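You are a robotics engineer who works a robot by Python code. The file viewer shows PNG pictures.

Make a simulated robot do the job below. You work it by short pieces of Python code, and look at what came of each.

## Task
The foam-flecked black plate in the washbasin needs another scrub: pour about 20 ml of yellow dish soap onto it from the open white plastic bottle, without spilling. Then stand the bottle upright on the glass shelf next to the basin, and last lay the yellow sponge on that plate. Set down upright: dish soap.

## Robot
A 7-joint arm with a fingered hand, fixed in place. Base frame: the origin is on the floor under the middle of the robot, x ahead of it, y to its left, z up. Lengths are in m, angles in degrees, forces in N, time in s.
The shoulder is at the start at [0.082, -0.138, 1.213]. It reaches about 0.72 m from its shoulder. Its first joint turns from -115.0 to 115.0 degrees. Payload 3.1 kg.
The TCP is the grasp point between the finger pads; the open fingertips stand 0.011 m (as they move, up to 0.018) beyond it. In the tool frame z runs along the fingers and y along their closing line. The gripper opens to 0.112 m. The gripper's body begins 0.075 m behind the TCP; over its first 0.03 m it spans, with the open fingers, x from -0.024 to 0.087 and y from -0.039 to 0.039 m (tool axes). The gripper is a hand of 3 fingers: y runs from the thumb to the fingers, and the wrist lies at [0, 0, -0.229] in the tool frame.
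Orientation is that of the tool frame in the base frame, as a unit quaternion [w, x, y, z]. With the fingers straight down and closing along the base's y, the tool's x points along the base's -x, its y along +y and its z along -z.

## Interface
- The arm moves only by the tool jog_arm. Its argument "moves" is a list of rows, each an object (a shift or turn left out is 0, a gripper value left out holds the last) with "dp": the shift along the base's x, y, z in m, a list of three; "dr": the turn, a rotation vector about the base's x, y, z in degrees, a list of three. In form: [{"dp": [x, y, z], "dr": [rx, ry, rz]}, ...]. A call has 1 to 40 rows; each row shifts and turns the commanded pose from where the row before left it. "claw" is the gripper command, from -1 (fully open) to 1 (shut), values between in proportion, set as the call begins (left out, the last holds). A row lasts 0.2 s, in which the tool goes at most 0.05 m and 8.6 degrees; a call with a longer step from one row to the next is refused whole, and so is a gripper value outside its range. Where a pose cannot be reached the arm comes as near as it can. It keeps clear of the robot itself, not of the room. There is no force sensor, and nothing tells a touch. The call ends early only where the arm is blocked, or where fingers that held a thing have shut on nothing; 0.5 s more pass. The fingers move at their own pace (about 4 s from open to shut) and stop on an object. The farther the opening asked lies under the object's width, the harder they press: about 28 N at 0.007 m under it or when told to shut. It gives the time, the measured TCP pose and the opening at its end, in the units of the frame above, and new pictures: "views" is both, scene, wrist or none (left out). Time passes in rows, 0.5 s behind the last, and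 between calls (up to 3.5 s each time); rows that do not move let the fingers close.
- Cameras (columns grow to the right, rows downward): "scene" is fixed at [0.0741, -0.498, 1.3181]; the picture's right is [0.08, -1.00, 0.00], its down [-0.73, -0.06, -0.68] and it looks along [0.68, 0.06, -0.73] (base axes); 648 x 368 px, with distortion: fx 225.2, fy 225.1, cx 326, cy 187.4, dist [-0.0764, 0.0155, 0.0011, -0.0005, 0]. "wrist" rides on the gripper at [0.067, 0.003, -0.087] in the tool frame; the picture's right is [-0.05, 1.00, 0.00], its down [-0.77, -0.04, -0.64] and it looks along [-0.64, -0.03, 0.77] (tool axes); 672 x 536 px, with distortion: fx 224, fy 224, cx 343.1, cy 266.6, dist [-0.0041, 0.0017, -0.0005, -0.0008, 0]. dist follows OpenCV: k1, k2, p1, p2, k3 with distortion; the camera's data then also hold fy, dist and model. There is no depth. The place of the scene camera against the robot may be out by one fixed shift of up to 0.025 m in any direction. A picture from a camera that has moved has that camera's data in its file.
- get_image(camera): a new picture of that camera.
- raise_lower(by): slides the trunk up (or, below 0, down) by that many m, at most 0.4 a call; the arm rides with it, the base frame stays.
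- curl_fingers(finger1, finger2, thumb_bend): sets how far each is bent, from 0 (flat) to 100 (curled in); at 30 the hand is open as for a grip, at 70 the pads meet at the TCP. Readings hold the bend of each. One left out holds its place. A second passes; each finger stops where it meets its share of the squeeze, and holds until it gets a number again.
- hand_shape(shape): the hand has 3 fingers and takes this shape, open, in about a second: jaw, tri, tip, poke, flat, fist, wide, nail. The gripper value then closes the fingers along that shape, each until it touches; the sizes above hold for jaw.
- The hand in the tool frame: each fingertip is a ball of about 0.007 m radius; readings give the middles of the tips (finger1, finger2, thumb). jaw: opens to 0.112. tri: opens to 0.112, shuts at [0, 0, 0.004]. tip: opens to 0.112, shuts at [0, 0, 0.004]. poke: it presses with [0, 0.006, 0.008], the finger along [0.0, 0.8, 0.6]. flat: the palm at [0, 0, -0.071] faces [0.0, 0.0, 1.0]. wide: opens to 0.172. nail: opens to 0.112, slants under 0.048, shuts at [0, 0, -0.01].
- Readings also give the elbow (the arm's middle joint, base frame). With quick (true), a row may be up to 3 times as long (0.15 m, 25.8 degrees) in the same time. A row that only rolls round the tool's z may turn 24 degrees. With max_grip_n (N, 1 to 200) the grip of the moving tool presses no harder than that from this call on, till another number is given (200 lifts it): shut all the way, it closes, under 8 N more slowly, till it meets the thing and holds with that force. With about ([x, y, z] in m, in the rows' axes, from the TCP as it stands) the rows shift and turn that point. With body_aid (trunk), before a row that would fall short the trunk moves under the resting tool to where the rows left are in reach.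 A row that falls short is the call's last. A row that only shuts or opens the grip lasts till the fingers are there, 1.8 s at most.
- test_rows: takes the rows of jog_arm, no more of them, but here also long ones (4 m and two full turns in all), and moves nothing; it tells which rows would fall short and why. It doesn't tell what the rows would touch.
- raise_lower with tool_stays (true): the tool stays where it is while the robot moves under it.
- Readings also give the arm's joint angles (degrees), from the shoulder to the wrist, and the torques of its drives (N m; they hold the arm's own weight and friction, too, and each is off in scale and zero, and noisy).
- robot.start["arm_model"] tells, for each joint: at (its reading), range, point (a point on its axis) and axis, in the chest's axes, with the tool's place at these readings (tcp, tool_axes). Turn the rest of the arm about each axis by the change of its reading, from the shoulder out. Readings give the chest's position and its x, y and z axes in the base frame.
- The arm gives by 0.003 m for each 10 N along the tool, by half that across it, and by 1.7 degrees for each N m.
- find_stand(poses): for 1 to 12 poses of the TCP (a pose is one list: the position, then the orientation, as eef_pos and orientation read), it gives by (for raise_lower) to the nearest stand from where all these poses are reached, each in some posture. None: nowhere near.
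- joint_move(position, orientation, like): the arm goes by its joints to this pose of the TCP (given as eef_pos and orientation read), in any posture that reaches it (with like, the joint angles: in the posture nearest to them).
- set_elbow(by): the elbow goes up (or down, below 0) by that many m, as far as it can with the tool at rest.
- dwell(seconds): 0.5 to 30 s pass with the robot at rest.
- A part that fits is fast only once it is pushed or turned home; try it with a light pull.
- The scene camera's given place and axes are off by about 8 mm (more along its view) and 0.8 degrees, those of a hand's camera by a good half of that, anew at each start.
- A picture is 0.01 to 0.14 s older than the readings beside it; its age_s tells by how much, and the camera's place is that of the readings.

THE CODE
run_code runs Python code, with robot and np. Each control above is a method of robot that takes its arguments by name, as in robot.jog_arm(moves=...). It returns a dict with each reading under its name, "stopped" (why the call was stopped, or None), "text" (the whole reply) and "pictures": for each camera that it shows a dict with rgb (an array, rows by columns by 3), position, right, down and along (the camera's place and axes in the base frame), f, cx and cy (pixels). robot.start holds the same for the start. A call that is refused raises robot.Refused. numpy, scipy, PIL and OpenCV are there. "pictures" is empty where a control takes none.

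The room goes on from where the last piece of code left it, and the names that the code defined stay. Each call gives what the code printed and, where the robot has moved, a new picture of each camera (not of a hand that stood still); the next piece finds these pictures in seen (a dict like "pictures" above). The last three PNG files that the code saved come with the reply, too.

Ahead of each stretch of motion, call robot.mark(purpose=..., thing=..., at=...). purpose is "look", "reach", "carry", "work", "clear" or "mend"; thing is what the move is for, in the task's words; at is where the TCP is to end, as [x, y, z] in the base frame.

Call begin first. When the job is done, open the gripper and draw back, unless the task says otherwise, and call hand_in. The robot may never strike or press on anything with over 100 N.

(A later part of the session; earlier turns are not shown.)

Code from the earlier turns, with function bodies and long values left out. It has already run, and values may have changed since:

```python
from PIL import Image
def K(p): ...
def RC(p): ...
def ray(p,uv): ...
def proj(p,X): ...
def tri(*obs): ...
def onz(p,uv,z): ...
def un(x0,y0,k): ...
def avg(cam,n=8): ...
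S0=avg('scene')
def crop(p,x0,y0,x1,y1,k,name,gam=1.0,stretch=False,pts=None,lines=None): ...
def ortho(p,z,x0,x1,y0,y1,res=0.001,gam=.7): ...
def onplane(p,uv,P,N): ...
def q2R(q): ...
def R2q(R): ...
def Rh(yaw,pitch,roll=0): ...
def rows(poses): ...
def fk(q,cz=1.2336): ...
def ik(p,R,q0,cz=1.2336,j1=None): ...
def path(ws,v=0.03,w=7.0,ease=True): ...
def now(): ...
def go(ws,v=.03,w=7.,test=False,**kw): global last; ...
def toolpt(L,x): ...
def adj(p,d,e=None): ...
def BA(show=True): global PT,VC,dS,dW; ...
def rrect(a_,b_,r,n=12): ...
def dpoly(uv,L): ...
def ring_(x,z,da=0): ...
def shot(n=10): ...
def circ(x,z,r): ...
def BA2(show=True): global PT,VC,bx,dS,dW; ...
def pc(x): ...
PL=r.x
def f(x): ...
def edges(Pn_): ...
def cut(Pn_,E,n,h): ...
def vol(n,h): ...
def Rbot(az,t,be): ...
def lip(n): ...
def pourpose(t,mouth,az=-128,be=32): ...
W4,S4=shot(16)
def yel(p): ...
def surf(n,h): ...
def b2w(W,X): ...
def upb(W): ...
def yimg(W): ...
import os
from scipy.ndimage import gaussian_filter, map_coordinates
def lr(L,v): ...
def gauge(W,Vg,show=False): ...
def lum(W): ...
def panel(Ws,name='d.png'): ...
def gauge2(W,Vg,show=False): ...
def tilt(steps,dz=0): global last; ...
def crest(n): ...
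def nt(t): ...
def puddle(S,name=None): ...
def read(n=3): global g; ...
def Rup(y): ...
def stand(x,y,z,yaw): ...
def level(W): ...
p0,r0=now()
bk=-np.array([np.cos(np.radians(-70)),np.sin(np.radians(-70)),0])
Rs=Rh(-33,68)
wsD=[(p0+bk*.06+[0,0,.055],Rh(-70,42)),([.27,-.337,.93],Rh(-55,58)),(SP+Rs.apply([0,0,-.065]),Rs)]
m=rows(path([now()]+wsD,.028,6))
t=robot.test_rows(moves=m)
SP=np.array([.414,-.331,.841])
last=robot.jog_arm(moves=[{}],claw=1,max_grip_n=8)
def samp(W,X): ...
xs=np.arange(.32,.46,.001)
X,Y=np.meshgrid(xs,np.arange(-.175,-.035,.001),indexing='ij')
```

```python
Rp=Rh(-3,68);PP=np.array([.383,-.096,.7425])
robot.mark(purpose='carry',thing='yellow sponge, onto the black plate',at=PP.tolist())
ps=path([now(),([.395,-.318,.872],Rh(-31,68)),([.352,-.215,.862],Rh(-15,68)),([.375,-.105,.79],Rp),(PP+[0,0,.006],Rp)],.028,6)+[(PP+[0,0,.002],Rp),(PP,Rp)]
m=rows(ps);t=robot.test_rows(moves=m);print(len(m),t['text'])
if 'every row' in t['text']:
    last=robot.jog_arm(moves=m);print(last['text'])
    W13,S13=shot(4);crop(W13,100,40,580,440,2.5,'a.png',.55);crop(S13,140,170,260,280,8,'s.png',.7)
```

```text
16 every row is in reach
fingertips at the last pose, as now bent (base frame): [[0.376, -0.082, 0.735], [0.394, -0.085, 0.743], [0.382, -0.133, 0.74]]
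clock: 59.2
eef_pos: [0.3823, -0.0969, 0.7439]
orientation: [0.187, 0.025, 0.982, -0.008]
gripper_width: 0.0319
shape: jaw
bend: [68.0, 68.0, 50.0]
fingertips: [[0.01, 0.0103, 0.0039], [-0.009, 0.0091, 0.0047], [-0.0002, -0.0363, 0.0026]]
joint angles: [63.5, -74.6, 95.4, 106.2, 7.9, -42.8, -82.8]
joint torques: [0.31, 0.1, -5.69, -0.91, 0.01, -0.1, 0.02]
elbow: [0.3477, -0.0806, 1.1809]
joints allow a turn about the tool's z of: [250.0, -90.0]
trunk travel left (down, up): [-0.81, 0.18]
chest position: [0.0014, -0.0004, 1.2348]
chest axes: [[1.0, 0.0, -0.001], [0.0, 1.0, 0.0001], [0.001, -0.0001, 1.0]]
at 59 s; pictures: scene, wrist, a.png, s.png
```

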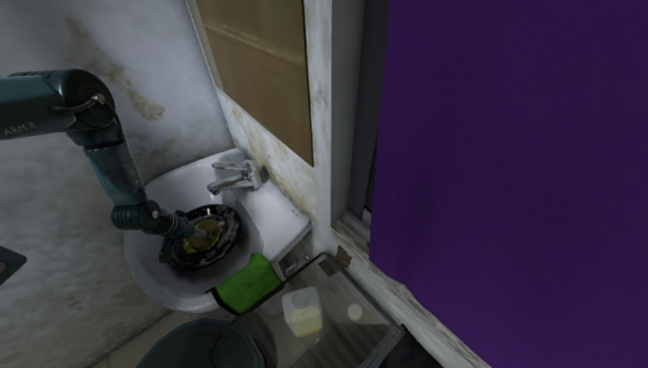

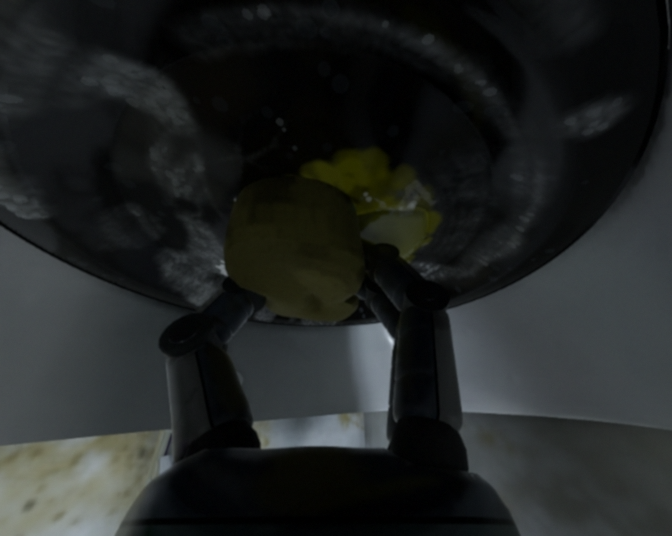

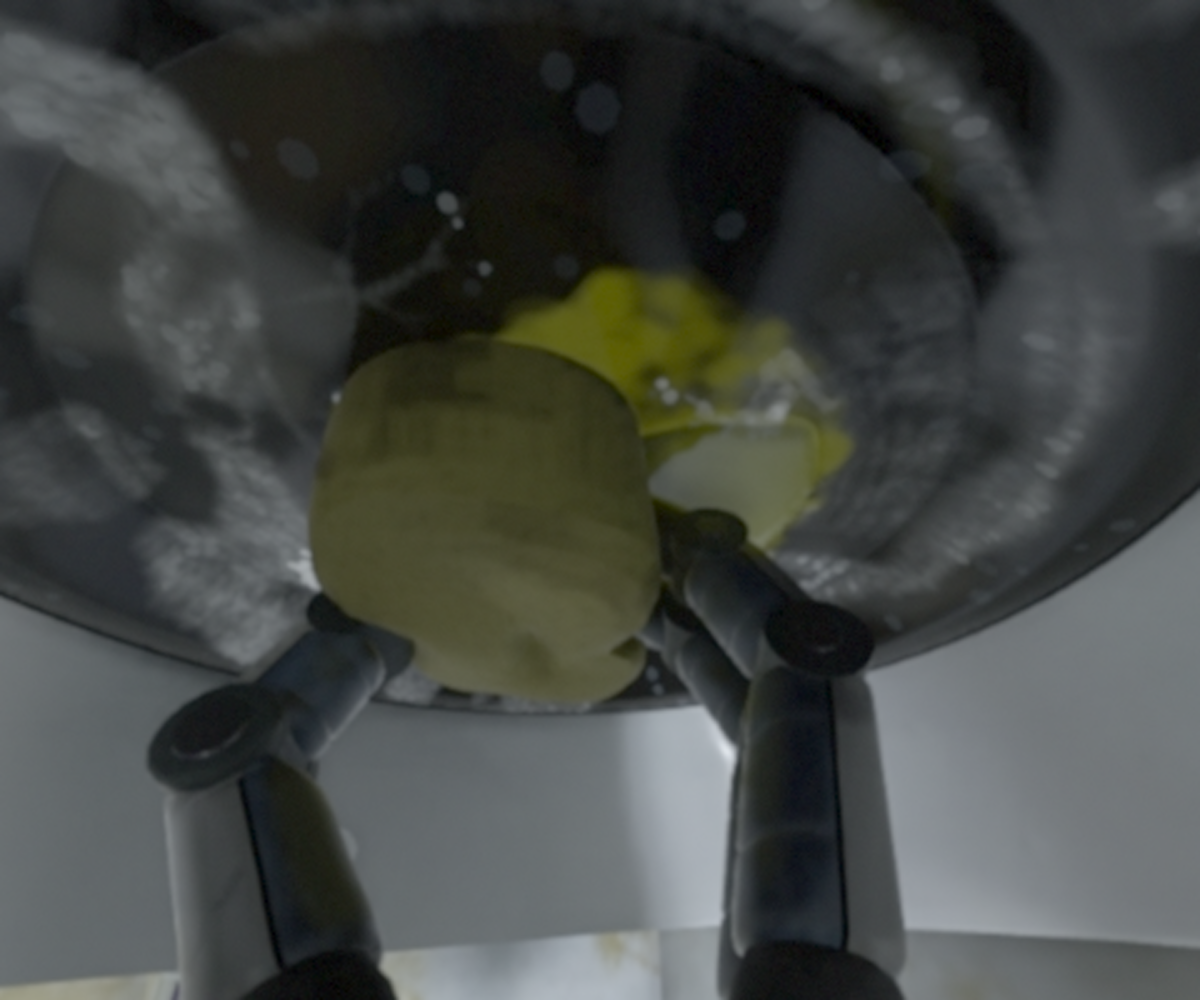

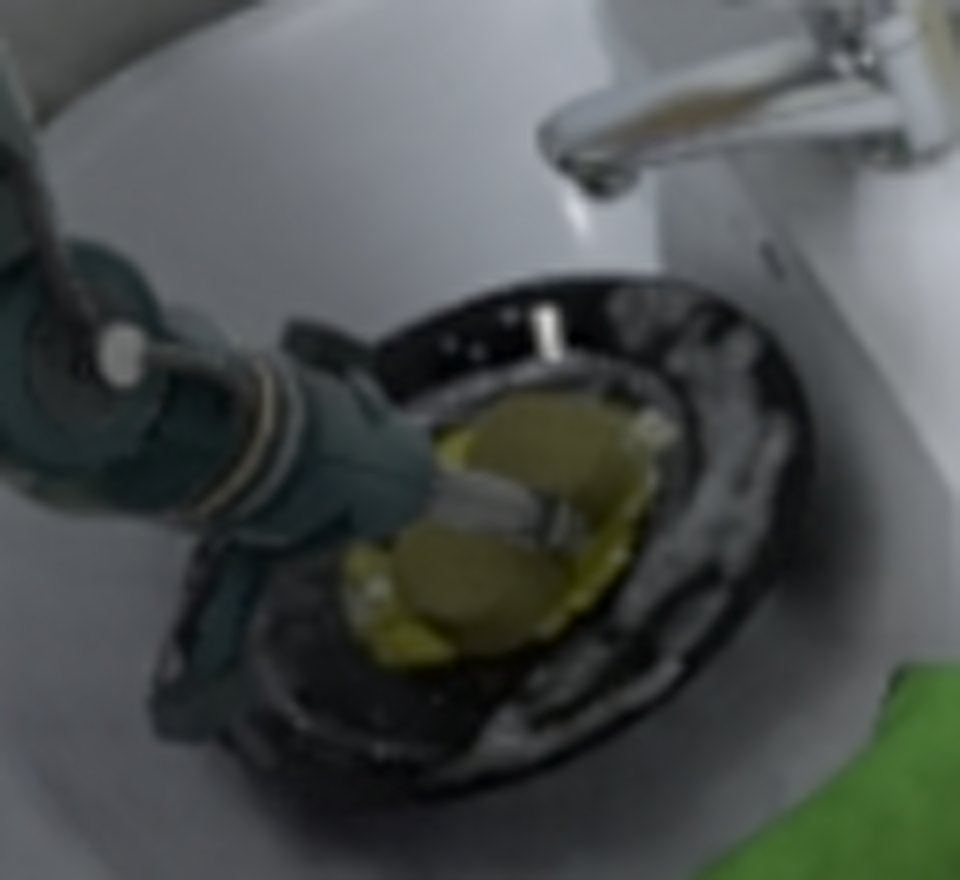

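```python
END=np.array([.335,-.10,.92])
robot.mark(purpose='clear',thing='yellow sponge',at=END.tolist())
last=robot.jog_arm(moves=[{}],claw=-.75);print(last['gripper_width'],last['fingertips'])
if last['gripper_width']>.075:
    go([([.368,-.098,.785],Rp),(END,Rp)],v=.03)
    W14,S14=shot(6);crop(S14,110,130,420,368,4,'s.png',.7);crop(W14,130,0,560,330,3,'a.png',.6)
```

```text
0.0966 [[0.0099, 0.0558, 0.0034], [-0.0099, 0.0557, 0.004], [-0.0009, -0.0573, 0.0034]]
8 clock: 62.9
eef_pos: [0.3327, -0.1005, 0.9181]
orientation: [0.195, 0.025, 0.98, -0.002]
gripper_width: 0.0964
shape: jaw
bend: [35.0, 35.0, 36.0]
fingertips: [[0.0099, 0.0558, 0.0034], [-0.0099, 0.0557, 0.004], [-0.0009, -0.0573, 0.0034]]
joint angles: [81.6, -95.4, 50.4, 146.1, 9.6, -38.6, -81.8]
joint torques: [-0.59, -0.28, -5.14, -0.85, 0.07, -0.11, 0.02]
elbow: [0.2769, -0.0881, 1.3573]
joints allow a turn about the tool's z of: [260.0, -90.0]
trunk travel left (down, up): [-0.81, 0.18]
chest position: [0.0007, 0.0003, 1.2339]
chest axes: [[1.0, 0.0, -0.0006], [0.0, 1.0, 0.0002], [0.0006, -0.0002, 1.0]]
at 63 s; pictures: scene, wrist, s.png, a.png
```

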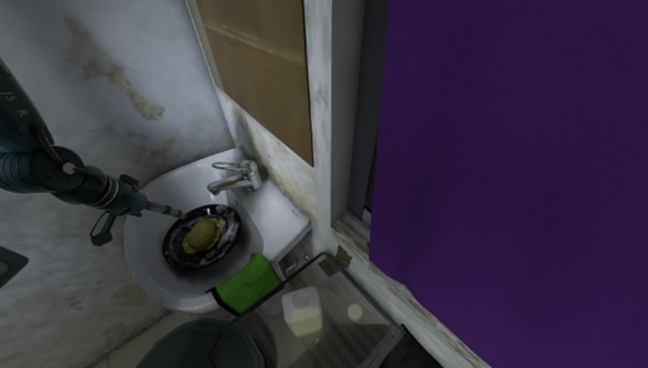

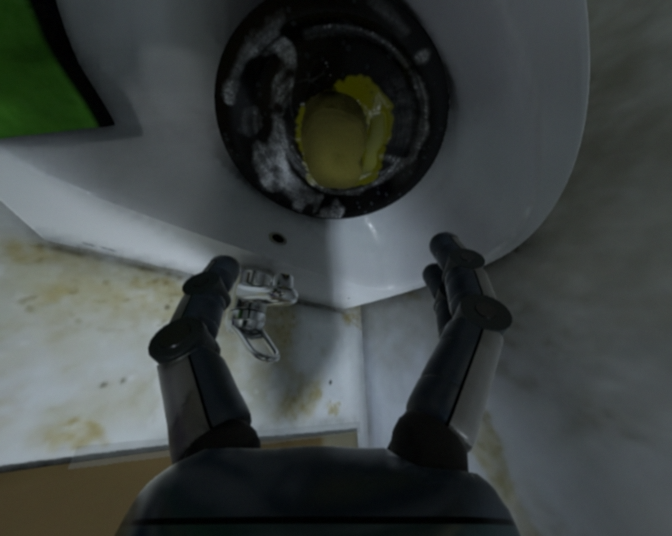

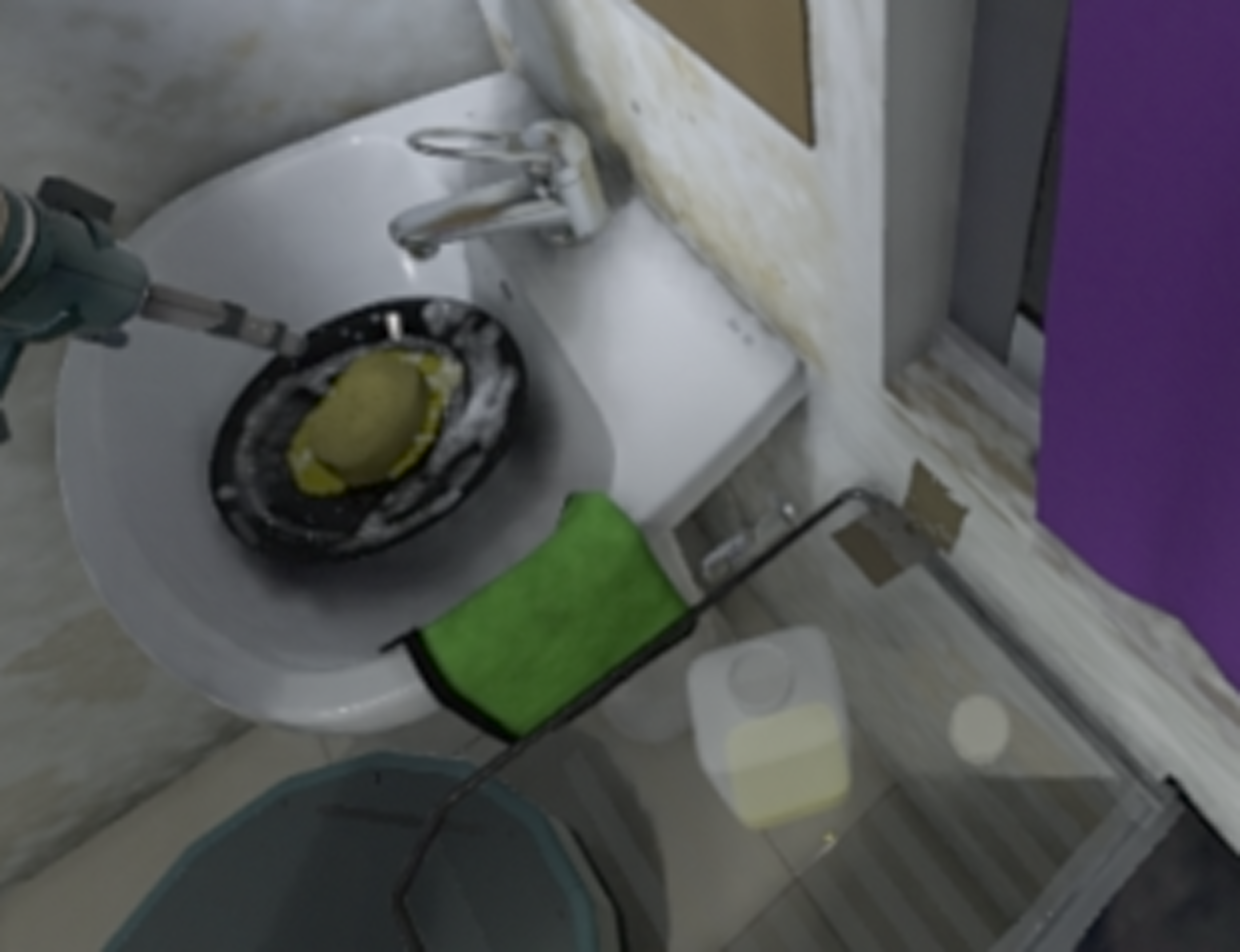

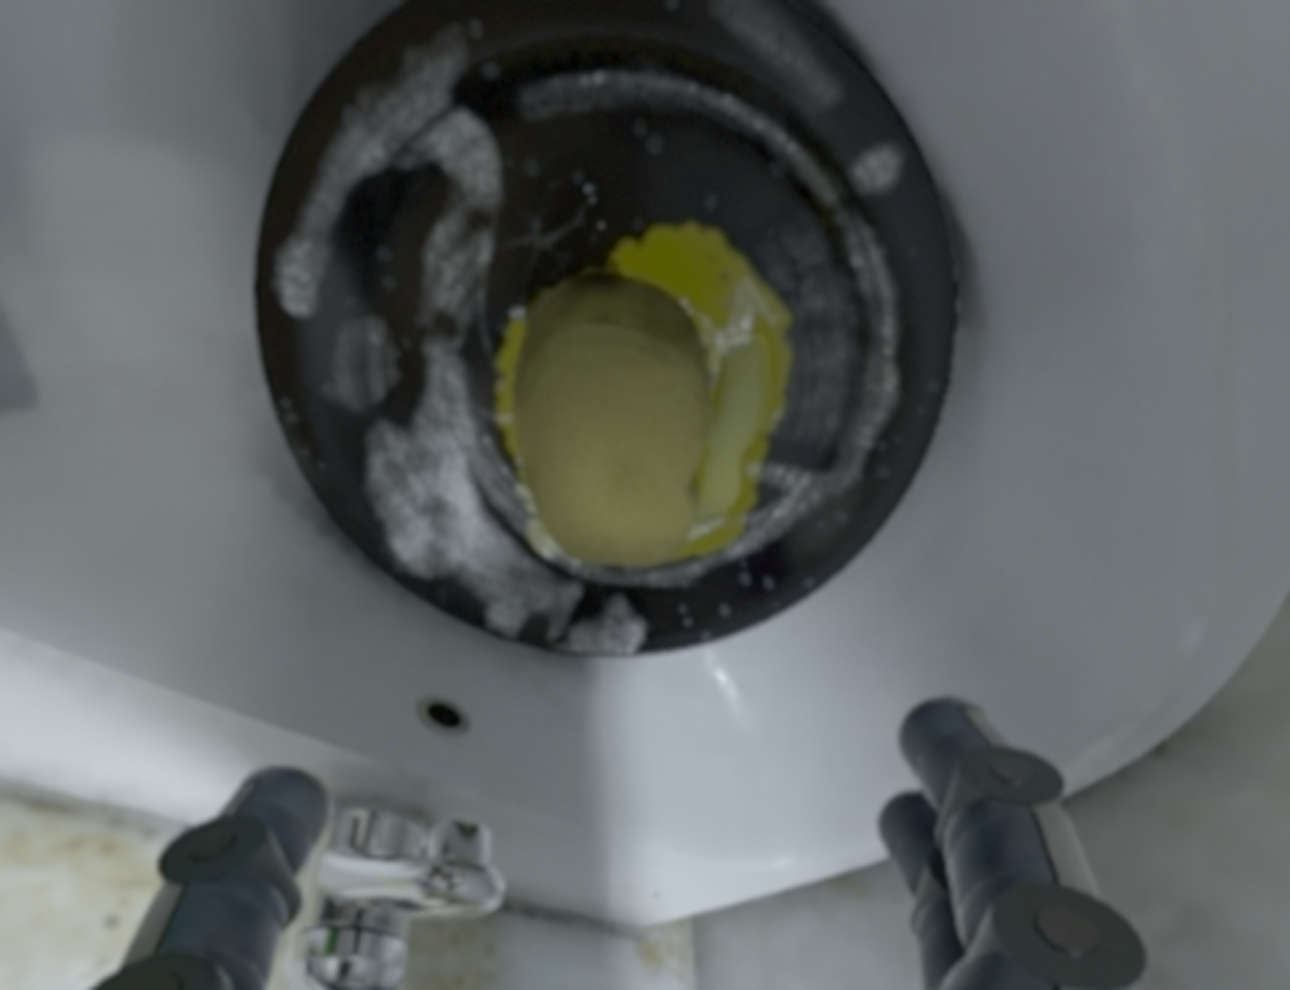

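```python
crop(S0,195,145,285,210,9,'a.png',.9);crop(S14,195,145,285,210,9,'b.png',.9)
im=np.hstack([np.array(Image.open(x)) for x in('a.png','b.png')]);os.remove('a.png');os.remove('b.png');Image.fromarray(im).save('d.png')
q=dict(S0);q['rgb']=np.clip(128+2*(S14['rgb']-S0['rgb']),0,255);crop(q,100,100,420,368,4,'e.png')
```

```text
at 63 s; pictures: d.png, e.png
```

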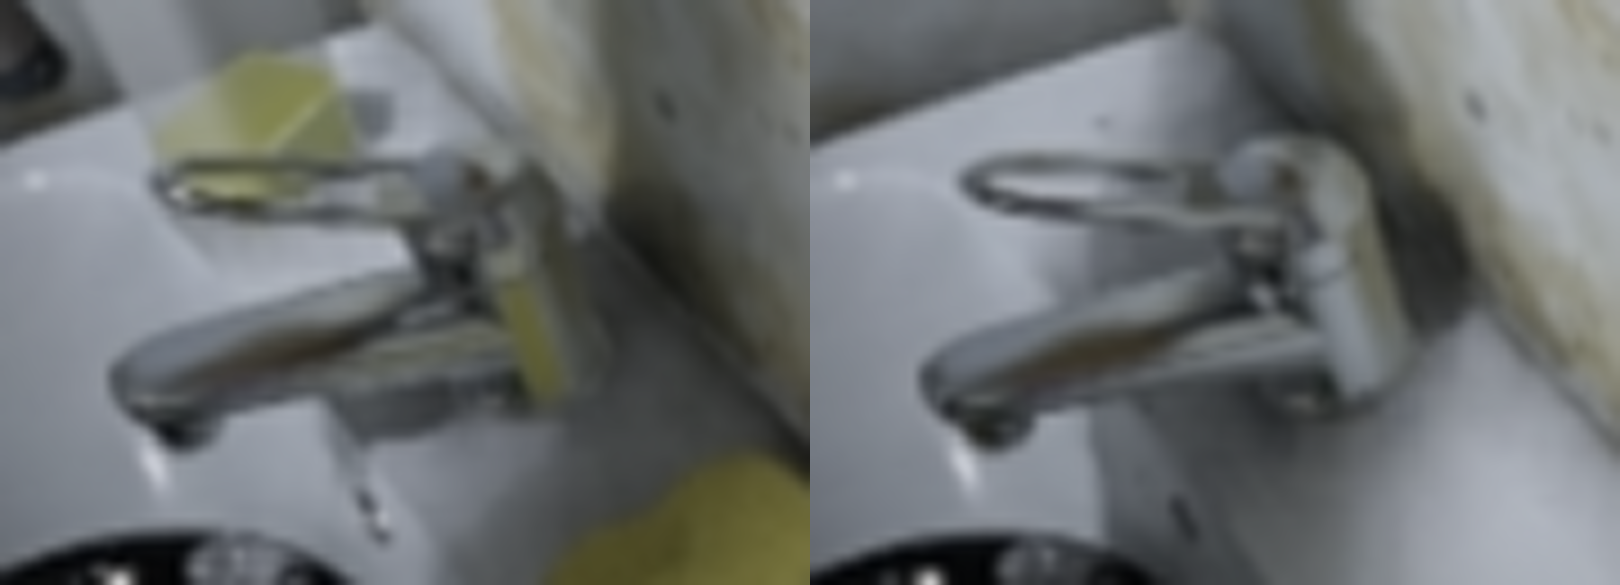

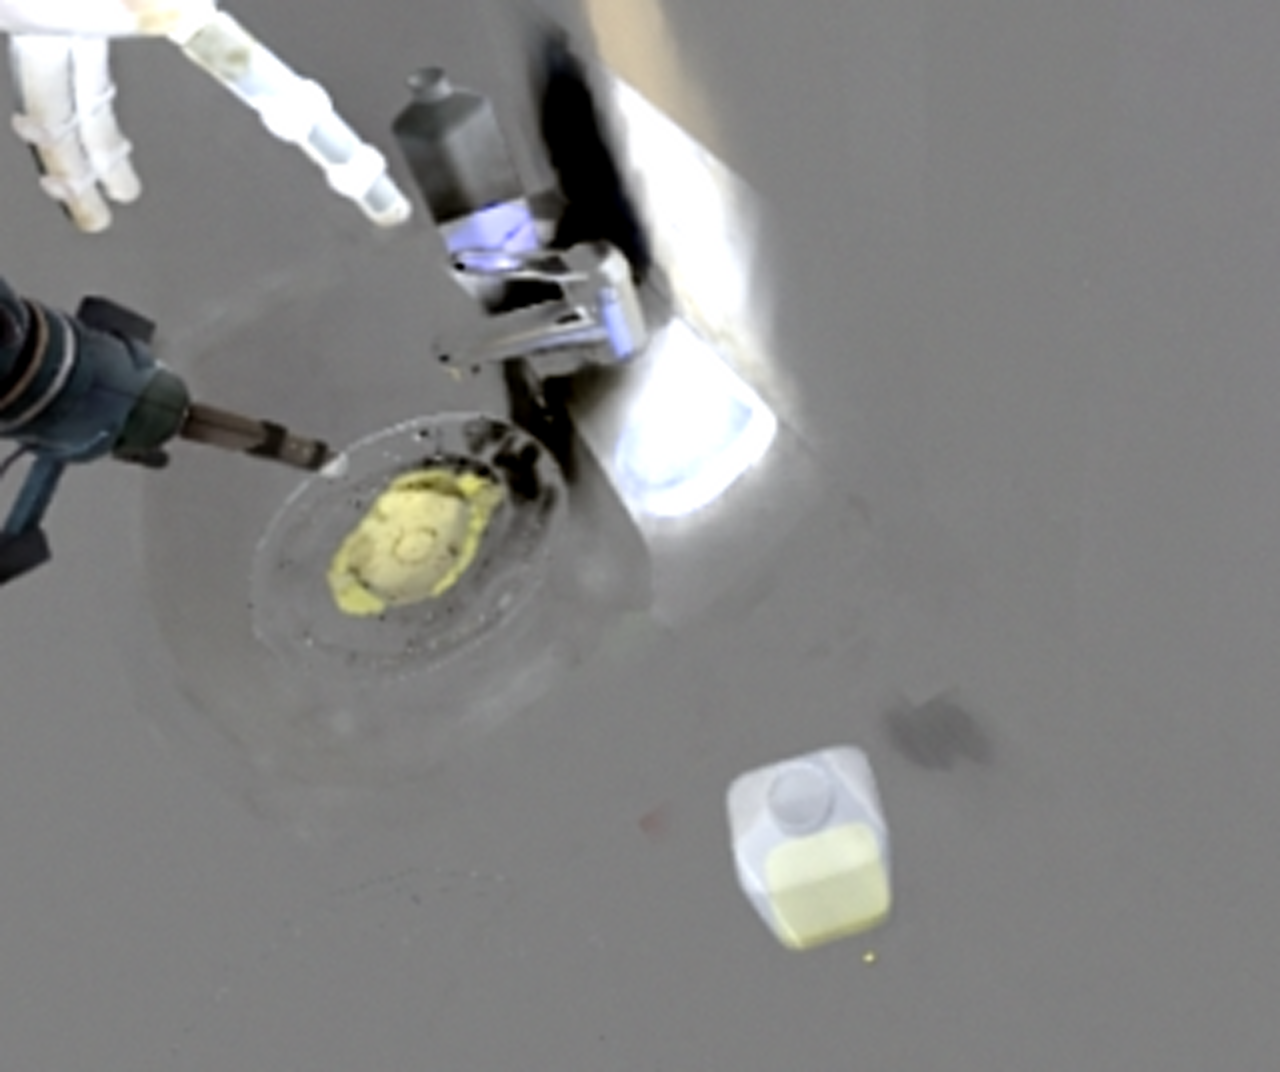

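Request:
hand_in()

```text
Handed in.
```

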